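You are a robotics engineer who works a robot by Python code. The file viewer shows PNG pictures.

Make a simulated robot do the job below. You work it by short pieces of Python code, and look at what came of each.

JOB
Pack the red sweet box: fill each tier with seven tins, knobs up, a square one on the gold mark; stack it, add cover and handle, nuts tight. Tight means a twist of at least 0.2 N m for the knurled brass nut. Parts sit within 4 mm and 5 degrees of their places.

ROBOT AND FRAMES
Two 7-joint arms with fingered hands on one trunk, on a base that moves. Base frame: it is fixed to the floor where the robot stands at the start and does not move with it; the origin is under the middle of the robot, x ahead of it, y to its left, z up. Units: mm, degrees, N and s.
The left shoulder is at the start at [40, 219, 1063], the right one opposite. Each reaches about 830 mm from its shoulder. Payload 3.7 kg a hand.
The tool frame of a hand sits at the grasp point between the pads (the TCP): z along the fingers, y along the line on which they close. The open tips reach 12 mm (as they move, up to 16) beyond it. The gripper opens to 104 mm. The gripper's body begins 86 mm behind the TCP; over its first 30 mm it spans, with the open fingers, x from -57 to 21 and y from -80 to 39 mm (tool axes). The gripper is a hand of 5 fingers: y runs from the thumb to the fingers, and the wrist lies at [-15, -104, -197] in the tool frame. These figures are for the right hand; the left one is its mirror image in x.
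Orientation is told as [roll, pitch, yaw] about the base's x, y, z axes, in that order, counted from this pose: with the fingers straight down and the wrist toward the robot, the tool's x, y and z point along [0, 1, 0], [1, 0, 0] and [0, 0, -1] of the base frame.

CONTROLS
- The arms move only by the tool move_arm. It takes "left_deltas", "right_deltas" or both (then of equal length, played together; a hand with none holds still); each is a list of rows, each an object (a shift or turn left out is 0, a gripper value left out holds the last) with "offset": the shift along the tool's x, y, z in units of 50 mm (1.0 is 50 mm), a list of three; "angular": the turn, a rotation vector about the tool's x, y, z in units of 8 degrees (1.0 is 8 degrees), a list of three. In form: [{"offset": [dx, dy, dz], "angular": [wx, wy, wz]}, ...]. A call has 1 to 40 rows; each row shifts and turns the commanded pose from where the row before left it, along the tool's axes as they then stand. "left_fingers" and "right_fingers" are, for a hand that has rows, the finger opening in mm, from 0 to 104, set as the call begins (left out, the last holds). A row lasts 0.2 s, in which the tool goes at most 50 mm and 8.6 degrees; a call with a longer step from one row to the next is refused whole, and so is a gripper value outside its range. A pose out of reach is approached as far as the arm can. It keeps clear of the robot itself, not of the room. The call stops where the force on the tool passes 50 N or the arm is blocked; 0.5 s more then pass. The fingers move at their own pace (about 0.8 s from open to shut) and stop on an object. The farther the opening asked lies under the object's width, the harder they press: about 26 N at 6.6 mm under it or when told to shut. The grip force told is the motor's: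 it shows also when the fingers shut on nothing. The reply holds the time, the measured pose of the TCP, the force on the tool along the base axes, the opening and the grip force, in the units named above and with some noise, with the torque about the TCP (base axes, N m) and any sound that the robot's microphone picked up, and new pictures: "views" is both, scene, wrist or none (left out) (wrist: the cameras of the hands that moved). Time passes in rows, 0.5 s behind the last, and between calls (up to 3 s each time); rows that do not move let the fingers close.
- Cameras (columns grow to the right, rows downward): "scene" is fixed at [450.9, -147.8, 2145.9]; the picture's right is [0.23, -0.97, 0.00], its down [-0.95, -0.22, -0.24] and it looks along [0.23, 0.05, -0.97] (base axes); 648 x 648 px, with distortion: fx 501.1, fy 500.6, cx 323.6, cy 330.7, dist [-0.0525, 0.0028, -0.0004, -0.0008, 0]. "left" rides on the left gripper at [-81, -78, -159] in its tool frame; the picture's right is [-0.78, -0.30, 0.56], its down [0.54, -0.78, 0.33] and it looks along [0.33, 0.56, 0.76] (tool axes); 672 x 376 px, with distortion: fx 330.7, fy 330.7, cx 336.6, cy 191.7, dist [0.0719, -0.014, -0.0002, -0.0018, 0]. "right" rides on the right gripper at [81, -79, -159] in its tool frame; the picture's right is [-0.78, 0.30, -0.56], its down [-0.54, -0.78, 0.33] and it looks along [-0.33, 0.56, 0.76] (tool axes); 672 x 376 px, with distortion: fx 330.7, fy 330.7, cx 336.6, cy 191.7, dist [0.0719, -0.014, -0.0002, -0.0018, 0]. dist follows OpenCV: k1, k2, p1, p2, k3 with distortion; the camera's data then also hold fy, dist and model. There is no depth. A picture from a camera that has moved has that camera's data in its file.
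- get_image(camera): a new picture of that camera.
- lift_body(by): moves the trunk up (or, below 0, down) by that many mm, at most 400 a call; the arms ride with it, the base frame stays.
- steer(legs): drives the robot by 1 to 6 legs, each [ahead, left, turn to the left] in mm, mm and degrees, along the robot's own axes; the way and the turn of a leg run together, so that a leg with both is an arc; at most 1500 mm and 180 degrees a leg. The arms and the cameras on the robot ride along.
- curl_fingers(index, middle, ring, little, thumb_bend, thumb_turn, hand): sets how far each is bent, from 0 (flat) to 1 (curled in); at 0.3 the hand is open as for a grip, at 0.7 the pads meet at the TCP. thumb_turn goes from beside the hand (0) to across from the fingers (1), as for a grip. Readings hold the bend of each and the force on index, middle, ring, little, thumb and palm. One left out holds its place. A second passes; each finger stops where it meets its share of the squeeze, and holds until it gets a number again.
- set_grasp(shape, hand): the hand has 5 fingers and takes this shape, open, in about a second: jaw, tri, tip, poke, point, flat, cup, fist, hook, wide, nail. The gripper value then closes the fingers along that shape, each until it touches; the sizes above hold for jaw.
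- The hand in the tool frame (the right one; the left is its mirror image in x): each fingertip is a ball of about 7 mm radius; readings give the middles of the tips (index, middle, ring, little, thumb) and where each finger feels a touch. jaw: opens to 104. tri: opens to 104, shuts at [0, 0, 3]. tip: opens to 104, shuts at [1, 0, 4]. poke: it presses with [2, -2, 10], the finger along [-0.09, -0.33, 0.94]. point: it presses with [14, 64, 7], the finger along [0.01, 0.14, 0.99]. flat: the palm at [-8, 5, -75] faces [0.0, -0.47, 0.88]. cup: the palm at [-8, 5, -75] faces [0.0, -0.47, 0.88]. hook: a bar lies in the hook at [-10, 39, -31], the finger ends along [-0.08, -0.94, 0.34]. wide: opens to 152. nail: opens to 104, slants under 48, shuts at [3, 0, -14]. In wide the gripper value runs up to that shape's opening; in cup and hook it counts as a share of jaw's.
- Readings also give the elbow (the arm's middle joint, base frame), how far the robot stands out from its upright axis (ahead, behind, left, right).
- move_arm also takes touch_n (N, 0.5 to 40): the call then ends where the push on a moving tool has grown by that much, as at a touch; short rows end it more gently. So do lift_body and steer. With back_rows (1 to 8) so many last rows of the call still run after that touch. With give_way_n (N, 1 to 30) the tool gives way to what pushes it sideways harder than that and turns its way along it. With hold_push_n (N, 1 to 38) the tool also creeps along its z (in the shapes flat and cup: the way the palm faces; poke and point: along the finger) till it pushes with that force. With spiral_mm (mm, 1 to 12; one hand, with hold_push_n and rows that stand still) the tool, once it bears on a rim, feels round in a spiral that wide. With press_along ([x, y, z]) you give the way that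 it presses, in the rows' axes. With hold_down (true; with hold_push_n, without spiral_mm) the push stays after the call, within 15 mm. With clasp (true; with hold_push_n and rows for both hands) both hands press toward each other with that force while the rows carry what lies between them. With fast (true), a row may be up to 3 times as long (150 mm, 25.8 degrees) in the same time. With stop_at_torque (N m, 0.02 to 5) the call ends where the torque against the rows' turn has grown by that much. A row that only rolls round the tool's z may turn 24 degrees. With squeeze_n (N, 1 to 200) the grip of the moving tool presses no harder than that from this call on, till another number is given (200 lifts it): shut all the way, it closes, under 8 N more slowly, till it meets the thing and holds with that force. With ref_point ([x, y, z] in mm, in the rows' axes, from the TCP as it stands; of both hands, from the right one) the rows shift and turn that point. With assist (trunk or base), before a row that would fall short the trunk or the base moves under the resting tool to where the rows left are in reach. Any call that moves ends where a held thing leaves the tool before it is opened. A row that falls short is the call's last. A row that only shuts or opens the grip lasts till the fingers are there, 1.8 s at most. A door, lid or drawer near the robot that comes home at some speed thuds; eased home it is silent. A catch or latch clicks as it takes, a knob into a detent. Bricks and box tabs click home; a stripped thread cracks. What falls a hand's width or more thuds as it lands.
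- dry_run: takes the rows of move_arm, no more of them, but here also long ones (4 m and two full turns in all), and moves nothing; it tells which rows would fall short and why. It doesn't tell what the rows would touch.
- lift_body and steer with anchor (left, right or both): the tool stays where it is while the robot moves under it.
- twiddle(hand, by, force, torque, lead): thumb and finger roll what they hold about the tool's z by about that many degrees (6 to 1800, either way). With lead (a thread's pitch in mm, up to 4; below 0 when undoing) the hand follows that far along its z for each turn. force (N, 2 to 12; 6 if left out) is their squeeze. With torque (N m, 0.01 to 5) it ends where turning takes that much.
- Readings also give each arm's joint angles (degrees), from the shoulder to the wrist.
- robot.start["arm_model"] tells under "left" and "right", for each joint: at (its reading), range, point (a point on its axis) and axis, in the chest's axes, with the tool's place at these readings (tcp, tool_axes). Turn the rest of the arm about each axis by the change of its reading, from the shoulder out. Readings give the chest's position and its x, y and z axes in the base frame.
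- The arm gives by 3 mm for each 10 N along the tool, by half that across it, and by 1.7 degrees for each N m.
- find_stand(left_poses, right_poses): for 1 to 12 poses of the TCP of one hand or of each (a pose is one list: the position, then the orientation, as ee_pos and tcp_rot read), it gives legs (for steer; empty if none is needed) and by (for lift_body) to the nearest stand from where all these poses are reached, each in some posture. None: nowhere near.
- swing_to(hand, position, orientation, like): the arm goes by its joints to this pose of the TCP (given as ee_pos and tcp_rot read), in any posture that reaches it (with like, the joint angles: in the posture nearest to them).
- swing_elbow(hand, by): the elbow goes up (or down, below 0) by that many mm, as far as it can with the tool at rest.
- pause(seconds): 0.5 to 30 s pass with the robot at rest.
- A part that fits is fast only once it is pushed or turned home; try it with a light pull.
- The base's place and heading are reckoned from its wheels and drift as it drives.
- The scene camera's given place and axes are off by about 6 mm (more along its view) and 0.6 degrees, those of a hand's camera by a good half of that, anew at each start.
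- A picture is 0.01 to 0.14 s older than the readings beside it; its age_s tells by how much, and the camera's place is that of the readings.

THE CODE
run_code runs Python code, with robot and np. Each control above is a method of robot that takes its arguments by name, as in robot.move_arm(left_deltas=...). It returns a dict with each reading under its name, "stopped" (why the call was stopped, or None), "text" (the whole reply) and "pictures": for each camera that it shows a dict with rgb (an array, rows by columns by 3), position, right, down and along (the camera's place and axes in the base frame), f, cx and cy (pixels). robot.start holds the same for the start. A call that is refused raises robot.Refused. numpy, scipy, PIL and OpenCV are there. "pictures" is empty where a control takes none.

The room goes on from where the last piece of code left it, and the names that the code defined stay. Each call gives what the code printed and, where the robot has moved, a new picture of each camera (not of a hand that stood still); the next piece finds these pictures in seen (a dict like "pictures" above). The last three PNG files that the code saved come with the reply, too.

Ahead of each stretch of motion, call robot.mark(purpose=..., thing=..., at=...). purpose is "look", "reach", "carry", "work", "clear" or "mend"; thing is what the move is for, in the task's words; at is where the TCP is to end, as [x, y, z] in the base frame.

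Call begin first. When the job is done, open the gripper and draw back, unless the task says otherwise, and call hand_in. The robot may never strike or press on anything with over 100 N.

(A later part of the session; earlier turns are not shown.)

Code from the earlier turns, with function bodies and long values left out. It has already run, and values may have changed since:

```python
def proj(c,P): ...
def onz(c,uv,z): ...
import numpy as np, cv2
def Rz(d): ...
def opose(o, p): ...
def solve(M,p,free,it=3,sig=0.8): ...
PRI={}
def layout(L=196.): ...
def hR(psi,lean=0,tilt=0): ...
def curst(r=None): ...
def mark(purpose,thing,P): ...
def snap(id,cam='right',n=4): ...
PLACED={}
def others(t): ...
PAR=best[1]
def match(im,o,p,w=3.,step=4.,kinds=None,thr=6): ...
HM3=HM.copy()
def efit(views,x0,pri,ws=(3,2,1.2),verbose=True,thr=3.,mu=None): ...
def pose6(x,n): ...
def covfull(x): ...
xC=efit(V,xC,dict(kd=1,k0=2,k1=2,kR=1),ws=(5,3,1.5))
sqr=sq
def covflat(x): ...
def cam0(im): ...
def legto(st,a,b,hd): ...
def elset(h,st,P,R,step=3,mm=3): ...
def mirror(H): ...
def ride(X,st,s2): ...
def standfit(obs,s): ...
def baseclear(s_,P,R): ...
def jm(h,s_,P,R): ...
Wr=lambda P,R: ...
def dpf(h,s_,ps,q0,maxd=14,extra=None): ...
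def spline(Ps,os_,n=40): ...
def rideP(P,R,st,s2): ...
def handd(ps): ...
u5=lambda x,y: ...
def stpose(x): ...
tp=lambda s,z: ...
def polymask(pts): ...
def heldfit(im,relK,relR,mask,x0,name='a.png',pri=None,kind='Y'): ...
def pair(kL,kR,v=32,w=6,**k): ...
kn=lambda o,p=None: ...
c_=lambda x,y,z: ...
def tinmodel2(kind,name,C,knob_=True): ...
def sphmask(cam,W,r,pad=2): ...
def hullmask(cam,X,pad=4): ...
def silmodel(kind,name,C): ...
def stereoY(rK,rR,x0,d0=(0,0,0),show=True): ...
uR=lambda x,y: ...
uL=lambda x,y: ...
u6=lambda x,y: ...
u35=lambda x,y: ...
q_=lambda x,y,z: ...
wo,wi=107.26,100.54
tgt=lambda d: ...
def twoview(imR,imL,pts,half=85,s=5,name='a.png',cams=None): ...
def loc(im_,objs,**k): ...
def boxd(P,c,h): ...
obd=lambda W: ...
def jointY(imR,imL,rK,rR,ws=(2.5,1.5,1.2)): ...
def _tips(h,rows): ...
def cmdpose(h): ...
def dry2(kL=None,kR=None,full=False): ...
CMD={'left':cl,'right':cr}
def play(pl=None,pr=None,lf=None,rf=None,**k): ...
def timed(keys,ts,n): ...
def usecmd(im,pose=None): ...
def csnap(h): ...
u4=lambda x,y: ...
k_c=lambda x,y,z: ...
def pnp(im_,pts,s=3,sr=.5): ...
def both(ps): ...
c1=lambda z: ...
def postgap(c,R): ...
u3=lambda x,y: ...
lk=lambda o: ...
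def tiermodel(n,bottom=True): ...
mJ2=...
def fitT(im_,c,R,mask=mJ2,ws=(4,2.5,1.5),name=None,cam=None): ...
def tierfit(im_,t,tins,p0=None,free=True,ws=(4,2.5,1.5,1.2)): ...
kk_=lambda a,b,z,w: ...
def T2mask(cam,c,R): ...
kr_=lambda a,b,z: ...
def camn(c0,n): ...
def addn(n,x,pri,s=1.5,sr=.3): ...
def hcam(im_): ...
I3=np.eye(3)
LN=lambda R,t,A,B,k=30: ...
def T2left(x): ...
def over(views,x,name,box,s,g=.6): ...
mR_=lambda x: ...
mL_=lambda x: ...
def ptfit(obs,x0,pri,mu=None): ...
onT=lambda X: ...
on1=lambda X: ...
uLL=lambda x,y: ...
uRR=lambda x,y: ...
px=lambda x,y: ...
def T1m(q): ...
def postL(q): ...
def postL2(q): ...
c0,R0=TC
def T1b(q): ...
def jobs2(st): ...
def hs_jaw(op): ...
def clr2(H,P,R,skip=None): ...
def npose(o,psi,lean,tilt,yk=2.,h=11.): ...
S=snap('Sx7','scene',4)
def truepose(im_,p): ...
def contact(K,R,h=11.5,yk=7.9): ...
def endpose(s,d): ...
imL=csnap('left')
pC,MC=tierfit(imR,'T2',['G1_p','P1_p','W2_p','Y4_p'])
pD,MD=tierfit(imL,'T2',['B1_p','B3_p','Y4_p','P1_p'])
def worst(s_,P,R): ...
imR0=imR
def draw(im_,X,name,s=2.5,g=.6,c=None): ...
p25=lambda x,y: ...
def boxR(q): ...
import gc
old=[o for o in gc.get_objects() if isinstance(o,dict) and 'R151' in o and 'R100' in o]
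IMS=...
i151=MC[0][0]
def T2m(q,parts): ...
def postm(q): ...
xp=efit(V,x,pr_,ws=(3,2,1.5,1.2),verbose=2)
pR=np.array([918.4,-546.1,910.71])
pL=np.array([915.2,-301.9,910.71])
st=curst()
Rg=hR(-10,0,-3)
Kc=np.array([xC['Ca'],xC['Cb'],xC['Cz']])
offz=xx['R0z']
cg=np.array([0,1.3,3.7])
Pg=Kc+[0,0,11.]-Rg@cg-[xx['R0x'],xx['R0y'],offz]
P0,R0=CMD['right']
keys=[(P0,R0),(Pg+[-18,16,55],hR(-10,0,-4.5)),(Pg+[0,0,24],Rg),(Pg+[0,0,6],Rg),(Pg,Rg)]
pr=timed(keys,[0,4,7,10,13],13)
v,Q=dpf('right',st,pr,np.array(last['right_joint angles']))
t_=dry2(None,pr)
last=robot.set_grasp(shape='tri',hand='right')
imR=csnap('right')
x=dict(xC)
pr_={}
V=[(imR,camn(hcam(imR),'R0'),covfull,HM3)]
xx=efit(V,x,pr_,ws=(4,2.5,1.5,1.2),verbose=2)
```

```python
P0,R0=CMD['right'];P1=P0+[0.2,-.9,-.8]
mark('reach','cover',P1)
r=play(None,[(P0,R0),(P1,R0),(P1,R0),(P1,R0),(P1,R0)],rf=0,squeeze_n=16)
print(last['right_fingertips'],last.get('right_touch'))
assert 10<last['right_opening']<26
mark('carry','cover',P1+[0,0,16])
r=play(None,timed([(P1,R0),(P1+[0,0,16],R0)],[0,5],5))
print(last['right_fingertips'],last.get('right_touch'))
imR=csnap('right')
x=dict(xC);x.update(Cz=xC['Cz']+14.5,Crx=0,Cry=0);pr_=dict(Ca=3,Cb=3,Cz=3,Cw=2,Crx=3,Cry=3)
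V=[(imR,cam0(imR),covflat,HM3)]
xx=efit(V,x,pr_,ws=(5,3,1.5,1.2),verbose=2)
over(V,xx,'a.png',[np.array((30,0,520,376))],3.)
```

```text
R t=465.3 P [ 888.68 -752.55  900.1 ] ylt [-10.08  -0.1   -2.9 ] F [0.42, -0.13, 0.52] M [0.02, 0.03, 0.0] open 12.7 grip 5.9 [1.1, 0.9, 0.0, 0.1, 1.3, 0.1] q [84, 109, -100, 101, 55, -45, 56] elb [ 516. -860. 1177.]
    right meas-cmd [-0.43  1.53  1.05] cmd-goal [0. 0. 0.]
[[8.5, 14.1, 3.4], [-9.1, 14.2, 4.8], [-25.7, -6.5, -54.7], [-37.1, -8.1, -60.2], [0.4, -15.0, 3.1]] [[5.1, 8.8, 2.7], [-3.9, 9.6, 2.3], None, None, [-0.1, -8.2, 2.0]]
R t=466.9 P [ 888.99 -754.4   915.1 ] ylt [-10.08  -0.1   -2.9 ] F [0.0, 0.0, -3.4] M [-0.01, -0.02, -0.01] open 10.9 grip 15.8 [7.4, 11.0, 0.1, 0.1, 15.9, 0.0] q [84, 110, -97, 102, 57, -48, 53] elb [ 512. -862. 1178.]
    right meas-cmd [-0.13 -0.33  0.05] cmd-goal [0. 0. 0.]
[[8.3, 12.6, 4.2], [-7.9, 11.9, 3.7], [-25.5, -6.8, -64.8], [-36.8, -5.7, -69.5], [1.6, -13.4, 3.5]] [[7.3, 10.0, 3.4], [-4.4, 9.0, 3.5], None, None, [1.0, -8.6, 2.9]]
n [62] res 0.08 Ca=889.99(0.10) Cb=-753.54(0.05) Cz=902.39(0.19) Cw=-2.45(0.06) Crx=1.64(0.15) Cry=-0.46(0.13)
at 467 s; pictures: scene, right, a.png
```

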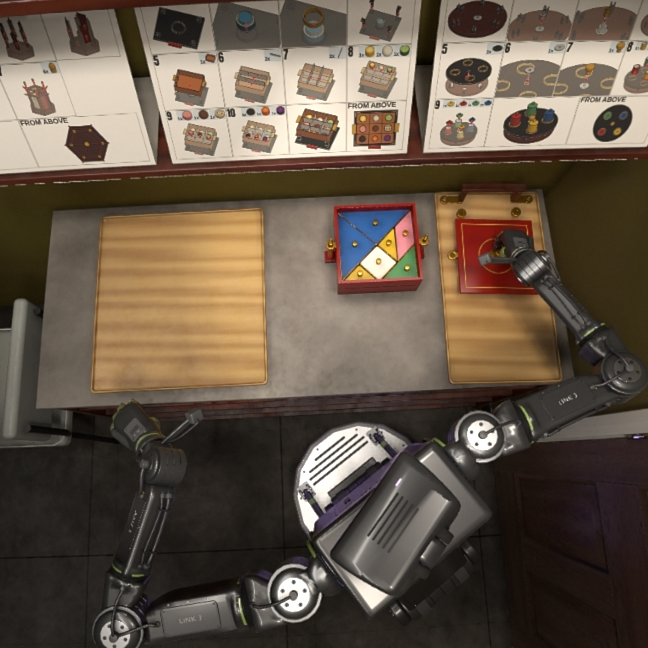

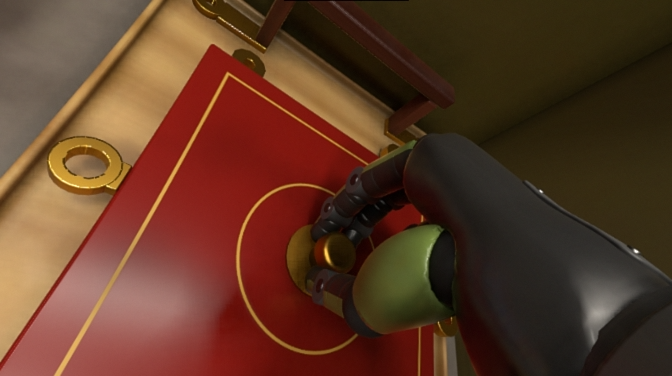

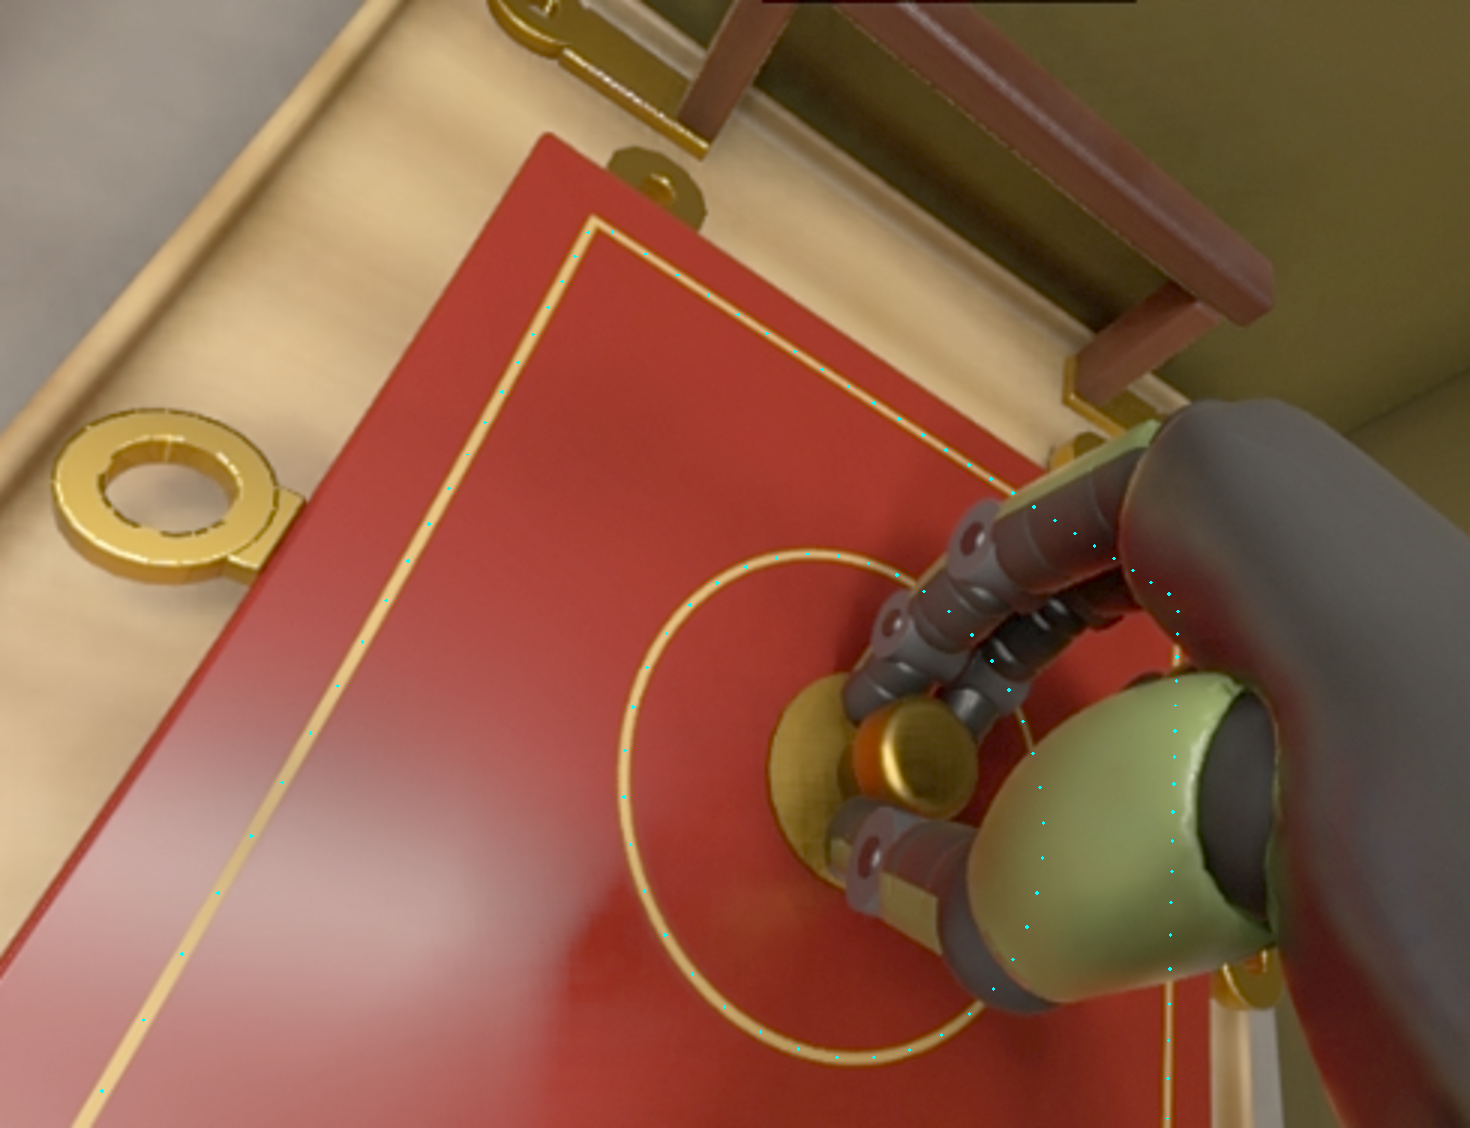

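```python
def hold(xx,n='C'):
    Rc,tc=pose6(xx,n);P,R=CMD['right'];return (Rc.T@(P-tc),Rc.T@R)
GC=hold(xx);handof=lambda c,Rc,G:(c+Rc@G[0],Rc@G[1])
Rc0,tc0=pose6(xx,'C');cBox=(pL+pR)/2;wBox=np.degrees(np.arctan2(pR[0]-pL[0],pL[1]-pR[1]));print(cBox,wBox,np.linalg.norm(pL-pR))
cB=np.array([916.6,-423.9,0]);wB=.66
RcB=Rz(wB)
ck=[(tc0,Rc0),(tc0+[0,4,45],Rc0),(tc0+[3,28,112],Rz(-2)),(np.array([900,-660,1037.]),Rz(-1.2)),(np.array([910,-530,1038.]),Rz(0)),(cB+[0,-18,1030],RcB),(cB+[0,0,1006],RcB)]
cp=timed(ck,[0,4,8,12,18,24,28],28);pr=[handof(c,R_,GC) for c,R_ in cp];pr[0]=CMD['right']
for c,R_ in cp[::2]: print(c.round(),end='')
print();print('min gap over right post',min(c[2]-19-989 for c,R_ in cp if abs(c[1]+546)<140 and c[1]<-445))
v,Q=dpf('right',st,pr,np.array(last['right_joint angles']));print(round(v),[round(worst(st,*p)[1]) for p in pr[::3]],max(np.linalg.norm(a[0]-b[0]) for a,b in zip(pr[:-1],pr[1:])))
t_=dry2(None,pr);print(t_);assert t_.startswith('every row')
```

```text
[ 916.8  -424.    910.71] 0.7507616751247065 244.22096552098066
[ 890. -754.  902.][ 890. -752.  918.][ 890. -750.  947.][ 891. -741.  983.][ 893. -726. 1014.][ 896. -698. 1030.][ 900. -660. 1037.][ 904. -618. 1038.][ 907. -571. 1038.][ 910. -530. 1038.][ 913. -495. 1037.][ 915. -463. 1034.][ 917. -442. 1030.][ 917. -430. 1017.][ 917. -424. 1006.]
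min gap over right post 24.174871073605118
19 [-864, -865, -863, -855, -838, -811, -773, -735, -707, -694] 23.444349599375233
every row is in reach
at 467 s; pictures: scene
```

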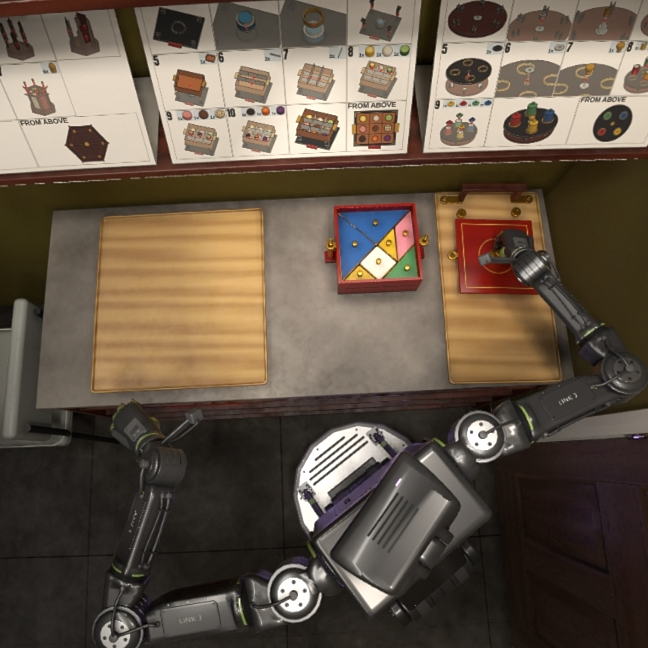

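```python
S=snap('Sx8','scene',6)
pS,MS=tierfit(S,'T2',others('T2'),ws=(1.5,1.2))
ck=[(tc0,Rc0),(tc0+[0,4,45],Rc0),(tc0+[3,28,112],Rz(-2)),(np.array([900,-660,1036.]),Rz(-1.2)),(np.array([911,-550,1036.]),Rz(0.2)),(np.array([916,-500,1033.]),RcB)]
cp=timed(ck,[0,4,8,12,17,21],21);pr=[handof(c,R_,GC) for c,R_ in cp];pr[0]=CMD['right']
mark('carry','cover',handof(cB+[0,0,966.5],RcB,GC)[0])
r=play(None,pr)
imR=csnap('right')
x=dict(xC);x.update(Ca=916,Cb=-500,Cz=1033,Cw=wB,Crx=0,Cry=0);pr_=dict(Ca=3,Cb=3,Cz=3,Cw=2,Crx=3,Cry=3)
xx=efit([(imR,cam0(imR),covflat,HM3)],x,pr_,ws=(5,3,1.5,1.2),verbose=2)
def T2L(q):
    R,t=opose('T2',PAR);return [LN(R,t,(-wo+4,wo,0),(wo-4,wo,0)),LN(R,t,(-wi+4,wi,0),(wi-4,wi,0)),LN(R,t,(wi,wi-4,0),(wi,60,0),10),LN(R,t,(wo,wo-4,0),(wo,60,0),10),('s',I3,np.r_[pL[:2],0],969,984,3.8,6)]
over([(imR,cam0(imR),lambda q:covflat(q)+T2L(q),HM3)],xx,'a.png',[np.array((0,0,520,376))],3.)
```

```text
Traceback (most recent call last):
  File "code282", line 2, in <module>
    pS,MS=tierfit(S,'T2',others('T2'),ws=(1.5,1.2))
          ~~~~~~~^^^^^^^^^^^^^^^^^^^^^^^^^^^^^^^^^^
  File "code242", line 9, in tierfit
    M_=[(im_,o,match(im_,o,p,w=w,step=2.5)) for o in [t]+tins];p,sd_,r=solve(M_,p,kk+kt+ki)
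                                                                       ~~~~~^^^^^^^^^^^^^^^
KeyError: 'Sx8.x'
at 467 s; pictures: none, as the robot has not moved
```

```python
try:
    p_=dict(PAR);kk=[o+f for o in others('T2') for f in('.a','.b','.w')]+['T2.a','T2.b','T2.w'];old=dict(PRI)
    for k_ in kk: PRI[k_]=(p_[k_],3)
    for w in(1.5,1.2):
        M_=[(S,o,match(S,o,p_,w=w,step=2.5)) for o in ['T2']+others('T2')];p_,sd_,r_=solve(M_,p_,kk)
    PRI.clear();PRI.update(old);Rt_,ct_=opose('T2',p_);print(ct_,p_['T2.w'])
    for (tt,s_),o in PLACED.items():
        if tt=='T2':
            R_,c_=opose(o,p_);l=Rt_.T@(c_+R_@[PAR['ko'+o[0]],0,0]-ct_);(a_,b_),w_=layout(199.6)[s_];per={'W':90,'P':180}.get(s_,360);print('  ',s_,(l[:2]-[a_,b_]).round(1),'%.1f'%((p_[o+'.w']-p_['T2.w']-w_+per/2)%per-per/2))
except Exception as e: print('scene fit',repr(e))
ck=[(tc0,Rc0),(tc0+[0,4,45],Rc0),(tc0+[3,28,112],Rz(-2)),(np.array([900,-660,1036.]),Rz(-1.2)),(np.array([911,-550,1036.]),Rz(0.2)),(np.array([916,-500,1033.]),RcB)]
cp=timed(ck,[0,4,8,12,17,21],21);pr=[handof(c,R_,GC) for c,R_ in cp];pr[0]=CMD['right']
mark('carry','cover',handof(cB+[0,0,966.5],RcB,GC)[0])
r=play(None,pr)
imR=csnap('right')
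x=dict(xC);x.update(Ca=916,Cb=-500,Cz=1033,Cw=wB,Crx=0,Cry=0);pr_=dict(Ca=3,Cb=3,Cz=3,Cw=2,Crx=3,Cry=3)
xx=efit([(imR,cam0(imR),covflat,HM3)],x,pr_,ws=(5,3,1.5,1.2),verbose=2)
def T2L(q):
    R,t=opose('T2',PAR);return [LN(R,t,(-wo+4,wo,0),(wo-4,wo,0)),LN(R,t,(-wi+4,wi,0),(wi-4,wi,0)),LN(R,t,(wi,wi-4,0),(wi,60,0),10),LN(R,t,(wo,wo-4,0),(wo,60,0),10),('s',I3,np.r_[pL[:2],0],969,984,3.8,6)]
over([(imR,cam0(imR),lambda q:covflat(q)+T2L(q),HM3)],xx,'a.png',[np.array((0,0,520,376))],3.)
```

```text
[ 916.35 -424.02  957.5 ] 0.8672000857234847
   Bfar [ 0.7 -4.6] -0.4
   W [0.1 1.4] -1.0
   Bleft [1.  0.1] 0.1
   G [-0.6  0.1] -0.1
   P [ 0.5 -0.1] 0.3
   Ymid [0.8 0.7] 0.4
   Ynear [-1.   1.8] -0.9
R t=472.1 P [ 914.68 -498.97 1046.8 ] ylt [-7.06 -1.7  -3.  ] F [-0.8, 0.3, -3.0] M [0.03, -0.05, 0.02] open 10.1 grip 16.0 [6.6, 11.5, 0.0, 0.0, 14.9, 0.0] q [87, 75, -74, 105, 54, -90, 68] elb [ 662. -748. 1173.]
    right meas-cmd [-0.55  1.24  1.12] cmd-goal [0. 0. 0.]
n [62] res 0.09 Ca=916.13(0.10) Cb=-500.01(0.05) Cz=1032.93(0.19) Cw=0.64(0.06) Crx=-0.27(0.15) Cry=-0.01(0.13)
at 472 s; pictures: scene, right, a.png
```

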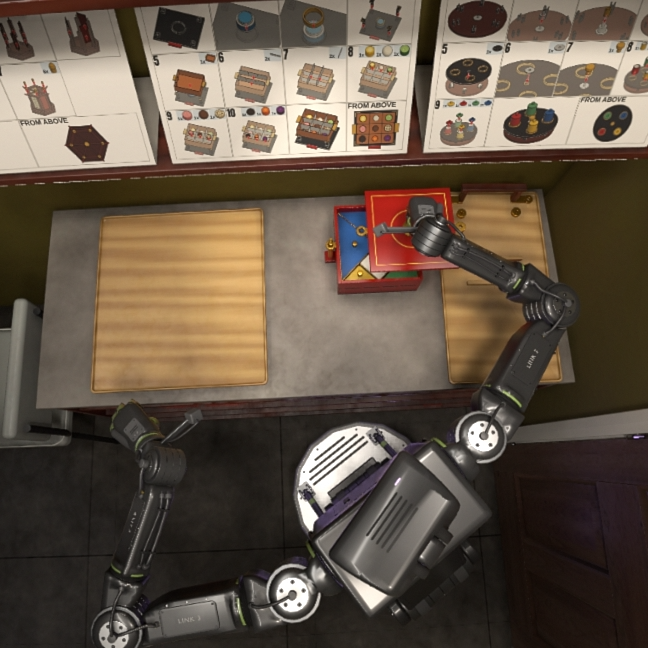

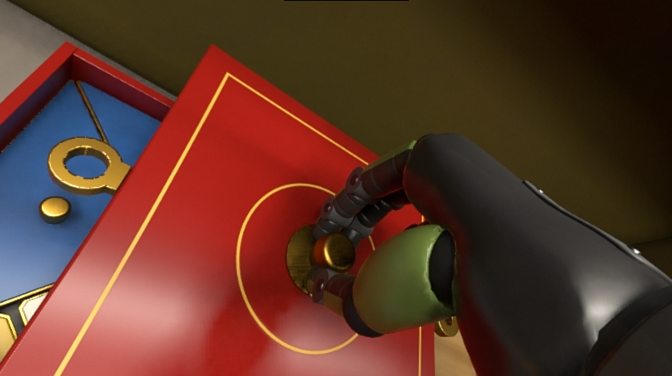

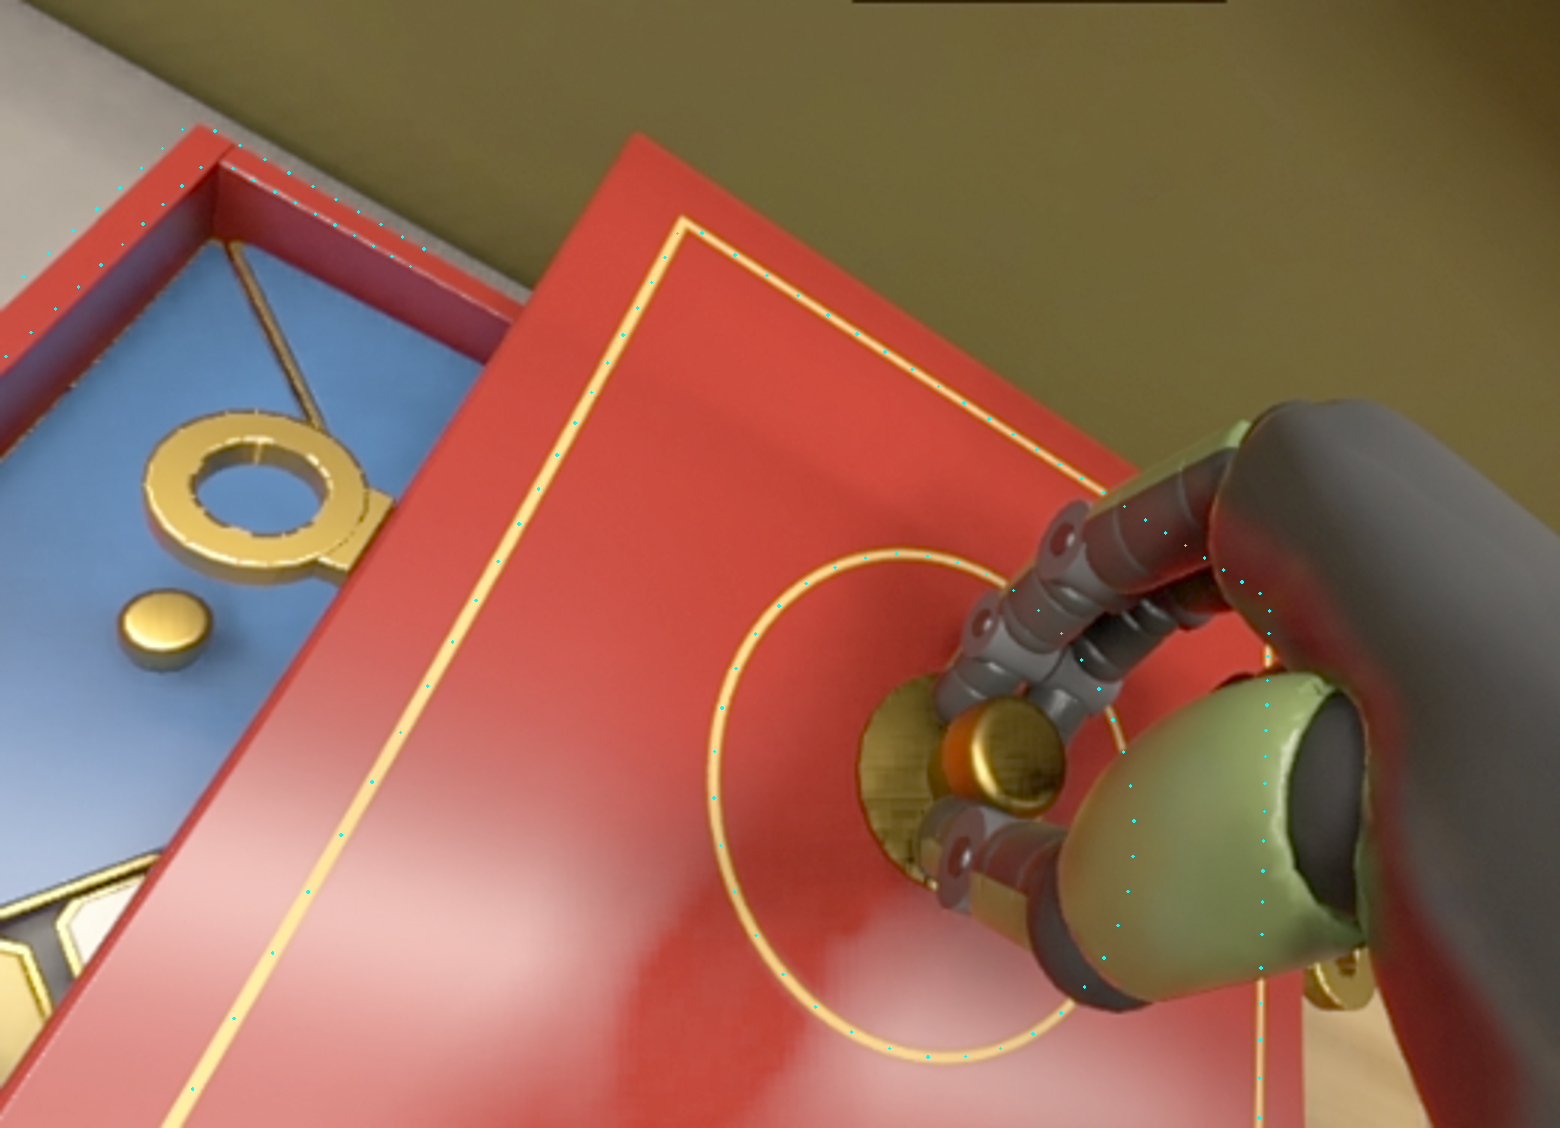

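```python
covmask=polymask([(213,38),(672,300),(672,376),(-5,376),(-5,365),(112,195),(45,195),(45,135),(135,135),(150,125)]) if 1 else None
print(covmask.shape,covmask.dtype,covmask.mean(),HM3.mean(),HM3[300,500],HM3[20,20],covmask[300,300])
mk=covmask|HM3 if HM3[300,500] and covmask[300,300] else None
def T2L(q):
    R,t=opose('T2',PAR);return [LN(R,t,(20,wo,0),(wo-3,wo,0)),LN(R,t,(15,wi,0),(wi-3,wi,0)),LN(R,t,(wi,wi-4,0),(wi,10,0),25),LN(R,t,(wo,wo-4,0),(wo,10,0),25),LN(R,t,(wi,wi,-2),(wi,wi,-18),8)]
x={};pr_={};addn('R0',x,pr_,2,.25);x['R0y']=2.
V=[(imR,camn(hcam(imR),'R0'),T2L,mk)]
mu={k:0. for k in x}
xb=efit(V,x,pr_,ws=(3,2,1.2),verbose=2,mu=mu)
over(V,xb,'a.png',[np.array((0,20,200,240))],5.)
imR['mask']=mk
pE,ME=tierfit(imR,'T2',['B1_p','B3_p'])
```

```text
(376, 672) bool 0.5459172365754813 0.2686249366767984 True False True
n [83] res 0.23 R0x=1.52(1.08) R0rx=0.00(0.19) R0y=1.74(0.61) R0ry=0.18(0.22) R0z=-0.83(1.43) R0rz=-0.01(0.10)
R156 107 0.22 T2 [ 914.51 -425.5   957.5 ] 0.91
   Bfar [1.  0.2] 0.1 sd [1.4 1.2 0.8]
   Bleft [2.4 0.4] 0.1 sd [1.1 1.1 0.2]
at 472 s; pictures: a.png
```

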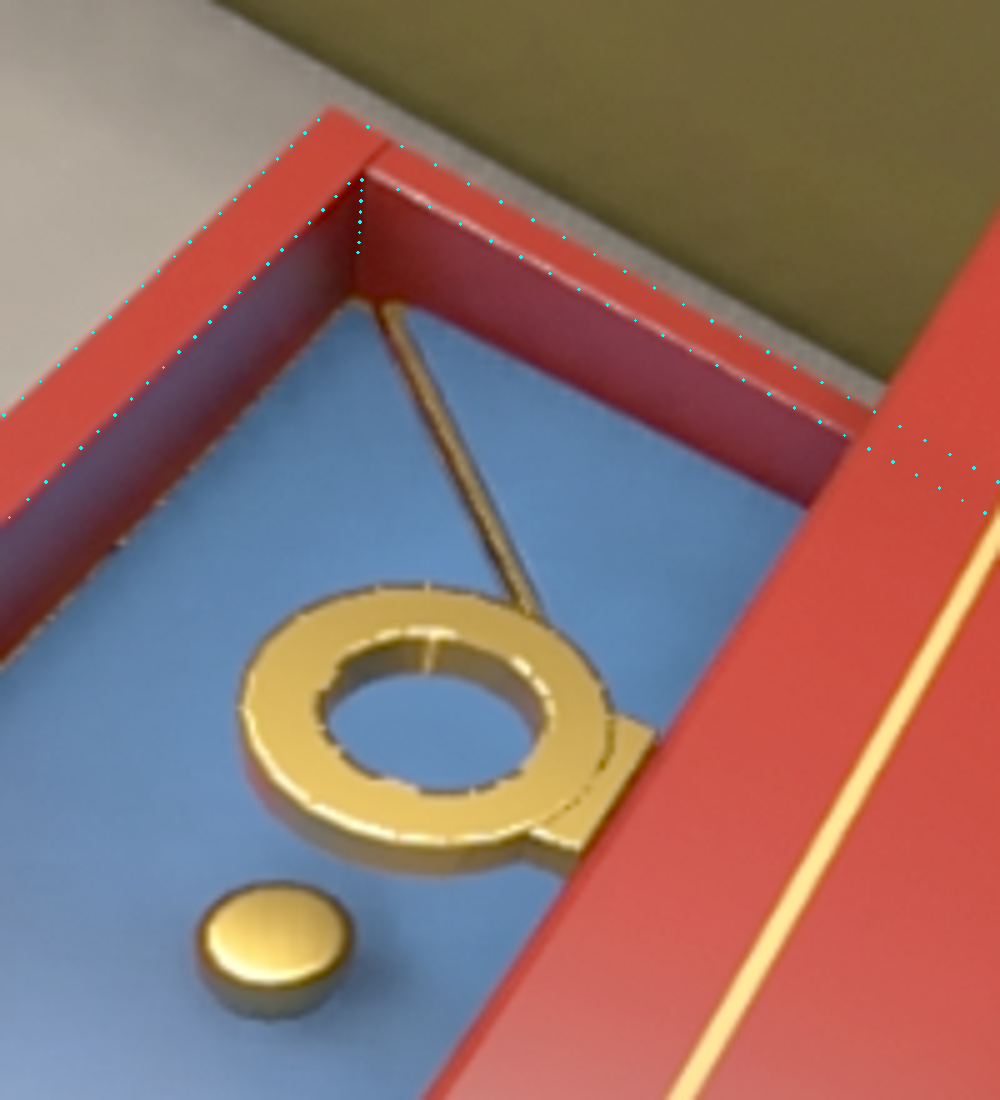

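```python
GC=hold(xx);Rc0,tc0=pose6(xx,'C')
cB=np.array([916.6-1.0,-423.9-1.3,0]);RcB=Rz(.7)
cp=timed([(tc0,Rc0),(cB+[0,-14,1026],RcB),(cB+[0,0,1002],RcB)],[0,5,10],10);pr=[handof(c,R_,GC) for c,R_ in cp];pr[0]=CMD['right']
r=play(None,pr)
imR=csnap('right');S=snap('Sx9','scene',6)
x=dict(xC);x.update(Ca=cB[0],Cb=cB[1],Cz=1002,Cw=.7,Crx=0,Cry=0);pr_=dict(Ca=3,Cb=3,Cz=3,Cw=2,Crx=3,Cry=3)
xx=efit([(imR,cam0(imR),covflat,HM3)],x,pr_,ws=(3,1.5,1.2),verbose=2)
def eyes(q):
    R,t=pose6(q,'C');return [('c',R,t+R@[0,122.1,0],0,12.6,0,350),('c',R,t+R@[0,122.1,0],0,7.4,0,350),('c',R,t+R@[0,-122.1,0],0,12.6,0,350),('c',R,t+R@[0,-122.1,0],0,4.5,0,350),('c',I3,np.r_[pL[:2],0],988,3.3,0,350),('c',I3,np.r_[pL[:2],0],966,6.35,0,350),('c',I3,np.r_[pR[:2],0],988,3.3,0,350)]
V=[(imR,cam0(imR),eyes,HM3)]
over(V*2,xx,'a.png',[np.array((40,125,140,235)),np.array((415,300,475,360))],9.)
cS=cam0(S);u=proj(cS,np.array([np.r_[pR[:2],995],np.r_[pL[:2],995]]))
over([(S,cS,eyes,None)]*2,xx,'b.png',[np.array((int(q[0])-20,int(q[1])-20,int(q[0])+20,int(q[1])+20)) for q in u[::-1]],18.)
```

```text
R t=474.4 P [ 913.57 -424.15 1015.2 ] ylt [-6.64 -1.4  -2.8 ] F [-0.8, -0.5, -2.7] M [0.03, -0.01, 0.01] open 10.1 grip 16.1 [6.6, 11.6, 0.0, 0.0, 15.1, 0.0] q [84, 64, -74, 102, 50, -92, 75] elb [ 695. -694. 1161.]
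    right meas-cmd [-1.13  1.31  0.45] cmd-goal [0. 0. 0.]
n [62] res 0.08 Ca=915.61(0.10) Cb=-425.19(0.05) Cz=1002.02(0.19) Cw=0.69(0.06) Crx=-0.02(0.15) Cry=0.01(0.13)
at 474 s; pictures: scene, right, a.png, b.png
```

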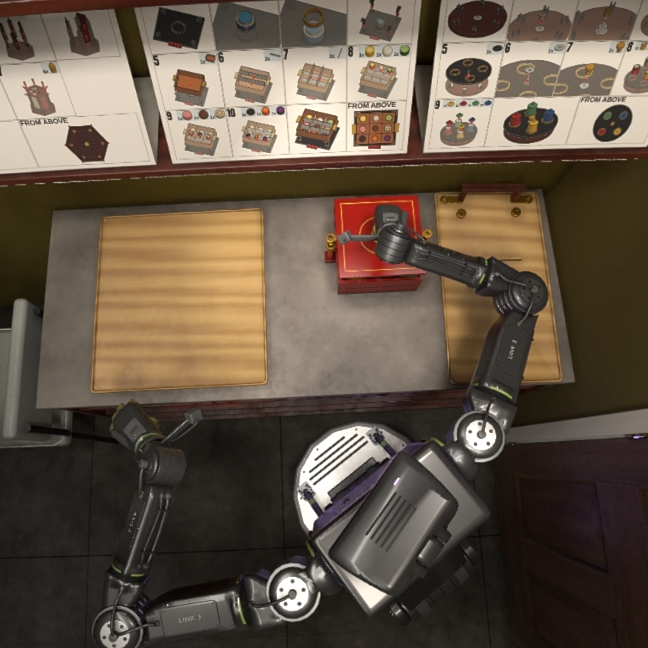

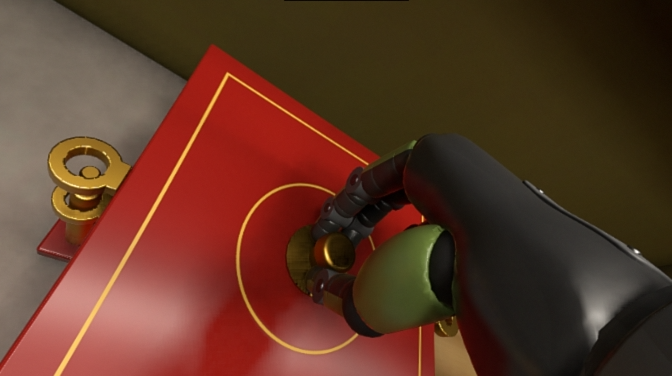

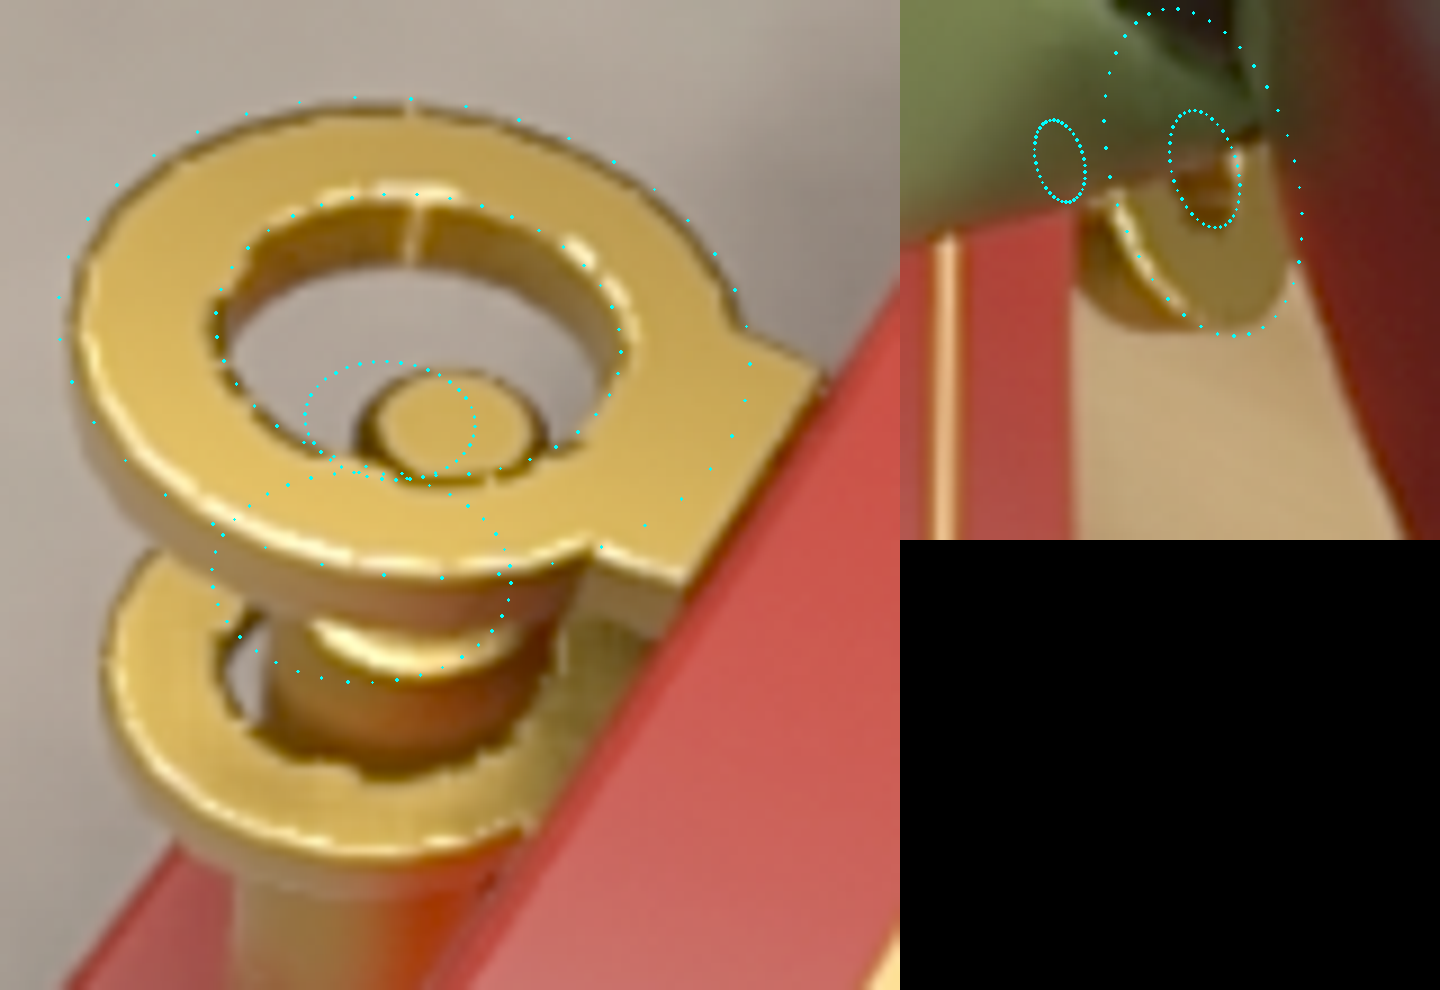

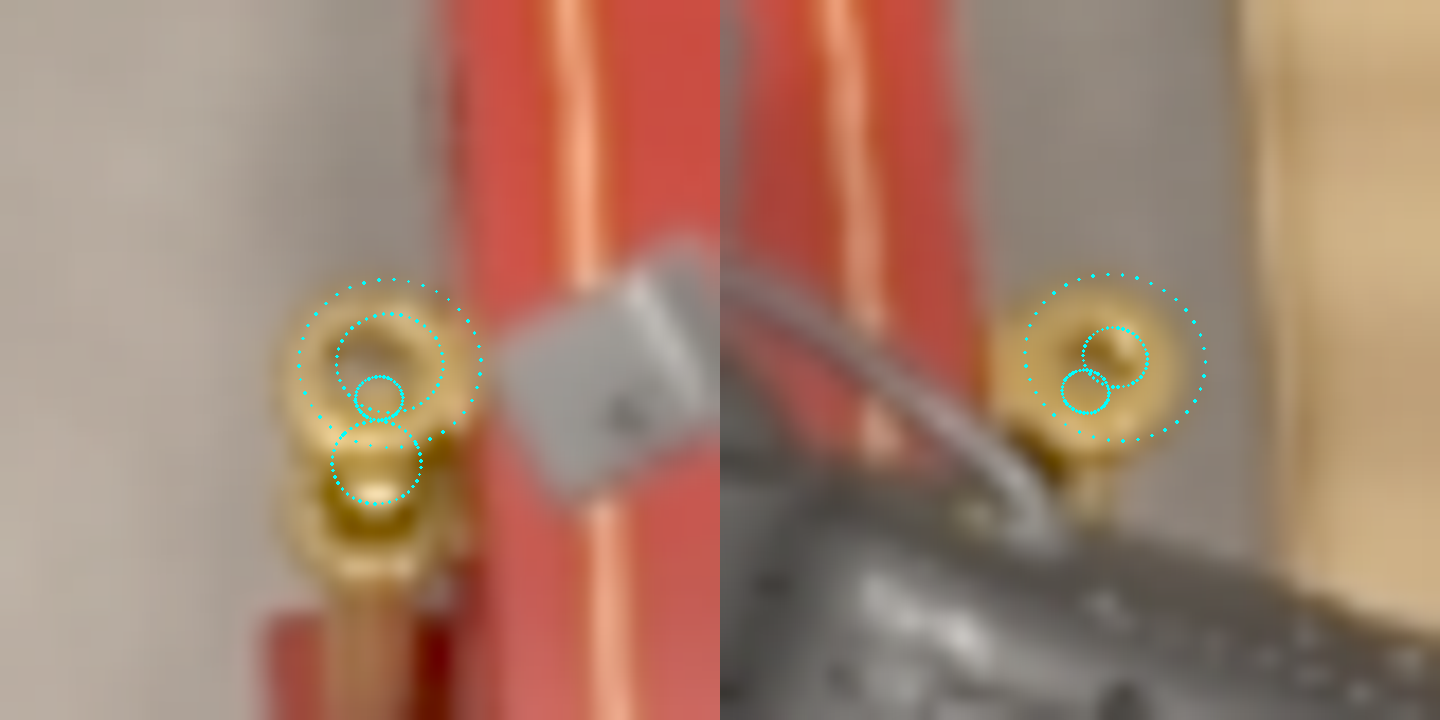

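```python
p9=lambda x,y:np.array([40+x/9-.5,125+y/9-.5])
c0=cam0(imR);print('post top at z988',onz(c0,np.array([p9(449,426)]),988),'T2 eyelet',onz(c0,np.array([p9(372,672)]),953.5))
x=dict(xx);pr_=dict(Ca=3,Cb=3,Cz=3,Cw=2,Crx=3,Cry=3);pr_={};addn('R0',x,pr_,2.,.2);x.update(R0y=2.2,R0x=.5,ea=914.8,eb=-301.4,pz=988.,er=12.4,sz=966.);pr_.update(ea=.7,eb=.7,pz=.7,sz=1.5)
def postLm(q):
    t=np.r_[pL[:2],0];te=np.array([q['ea'],q['eb'],0]);return [('c',I3,t,q['pz'],2.9,75,285),('c',I3,t,q['sz']-.4,6.1,-40,40),('c',I3,te,953.5,12.4,-130,-70),('c',I3,te,953.5,12.4,-60,10)]
V=[(imR,camn(hcam(imR),'R0'),postLm,HM3)]
mu=dict(x);mu.update(R0x=0,R0y=0)
xb=efit(V,x,pr_,ws=(3,2,1.2),verbose=2,mu=mu)
over(V,xb,'a.png',[np.array((40,125,140,235))],9.)
cc=camn(hcam(imR),'R0')(xb);x2=efit([(imR,cc,covflat,HM3)],xx,dict(Ca=3,Cb=3,Cz=3,Cw=2,Crx=3,Cry=3),ws=(5,3,1.5,1.2),verbose=2)
armS=polymask([(338,226),(372,228),(372,203),(408,203),(412,236),(540,270),(540,310),(470,290),(400,268),(372,262),(372,244),(338,248)]) if 0 else None
mS=np.zeros((648,648),bool);import cv2;mS=cv2.fillPoly(mS.astype(np.uint8),[np.array([(336,226),(371,228),(371,203),(409,203),(412,232),(540,265),(540,315),(470,292),(400,268),(371,264),(371,244),(336,248)])],1)>0
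def covS(q):
    R,t=pose6(q,'C');return sqr('L',R,t,q['gl'],0)
x3=efit([(S,cS,covS,mS)],x2,dict(Ca=3,Cb=3,Cz=.01,Cw=2),ws=(1.5,1.2,1.),verbose=2)
over([(S,cS,covS,mS)],x3,'b.png',[np.array((320,185,445,305))],9.)
```

```text
Traceback (most recent call last):
  File "code286", line 2, in <module>
    c0=cam0(imR);print('post top at z988',onz(c0,np.array([p9(449,426)]),988),'T2 eyelet',onz(c0,np.array([p9(372,672)]),953.5))
                                          ~~~^^^^^^^^^^^^^^^^^^^^^^^^^^^^^^^^
  File "code2", line 21, in onz
    d=ray(c,uv); t=(z-c['position'][2])/d[:,2]
  File "code2", line 17, in ray
    n=cv2.undistortPointsIter(uv,Kc(c),np.array(c['dist'],float),None,None,(3,50,1e-9)).reshape(-1,2)
                                 ~~^^^
TypeError: 'numpy.ndarray' object is not callable
at 474 s; pictures: none, as the robot has not moved
```

```python
print({k:v for k,v in c0.items() if k not in('rgb',)})
Kc=lambda c:np.array([[c['f'],0,c['cx']],[0,c.get('fy',c['f']),c['cy']],[0,0,1.]])
Xt=np.array([[915.,-302,988]]);print(onz(c0,proj(c0,Xt),988))
print('post top at z988',onz(c0,np.array([p9(449,426)]),988),'T2 eyelet',onz(c0,np.array([p9(372,672)]),953.5))
x=dict(xx);pr_={};addn('R0',x,pr_,2.,.2);x.update(R0y=2.2,R0x=.5,ea=914.8,eb=-301.4,pz=988.,er=12.4,sz=966.);pr_.update(ea=.7,eb=.7,pz=.7,sz=1.5)
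def postLm(q):
    t=np.r_[pL[:2],0];te=np.array([q['ea'],q['eb'],0]);return [('c',I3,t,q['pz'],2.9,75,285),('c',I3,t,q['sz']-.4,6.1,-40,40),('c',I3,te,953.5,12.4,-130,-70),('c',I3,te,953.5,12.4,-60,10)]
V=[(imR,camn(hcam(imR),'R0'),postLm,HM3)]
mu=dict(x);mu.update(R0x=0,R0y=0)
xb=efit(V,x,pr_,ws=(3,2,1.2),verbose=2,mu=mu)
over(V,xb,'a.png',[np.array((40,125,140,235))],9.)
camT=camn(hcam(imR),'R0')(xb);x2=efit([(imR,camT,covflat,HM3)],xx,dict(Ca=3,Cb=3,Cz=3,Cw=2,Crx=3,Cry=3),ws=(5,3,1.5,1.2),verbose=2)
mS=cv2.fillPoly(np.zeros((648,648),np.uint8),[np.array([(336,226),(371,228),(371,203),(409,203),(412,232),(540,265),(540,315),(470,292),(400,268),(371,264),(371,244),(336,248)])],1)>0
def covS(q):
    R,t=pose6(q,'C');return sqr('L',R,t,q['gl'],0)
x3=efit([(S,cS,covS,mS)],x2,dict(Ca=3,Cb=3,Cz=.01,Cw=2),ws=(1.5,1.2,1.),verbose=2)
over([(S,cS,covS,mS)],x3,'b.png',[np.array((320,185,445,305))],9.)
```

```text
{'position': array([ 840.87, -330.89, 1168.2 ]), 'right': array([ 0.18, -0.78,  0.59]), 'down': array([-0.82, -0.45, -0.36]), 'along': array([ 0.55, -0.42, -0.72]), 'f': 330.7, 'cx': 336.6, 'cy': 191.7, 'fy': 330.7, 'dist': array([ 0.07, -0.01, -0.  , -0.  ,  0.  ]), 'model': 'radial', 'age_s': 0.038}
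[[ 915. -302.  988.]]
post top at z988 [[ 916.12 -303.97  988.  ]] T2 eyelet [[ 914.57 -303.22  953.5 ]]
n [44] res 0.42 R0x=-1.06(0.77) R0rx=0.04(0.19) R0y=2.01(0.28) R0ry=0.01(0.20) R0z=-0.77(1.58) R0rz=0.02(0.20) ea=914.54(0.31) eb=-301.68(0.20) pz=988.15(0.59) sz=966.45(0.79)
n [62] res 0.08 Ca=914.55(0.10) Cb=-423.17(0.05) Cz=1001.25(0.19) Cw=0.71(0.06) Crx=0.03(0.15) Cry=0.02(0.13)
n [69] res 0.20 Ca=915.08(0.23) Cb=-422.63(0.25) Cz=1001.25(0.01) Cw=0.54(0.19)
at 474 s; pictures: a.png, b.png
```

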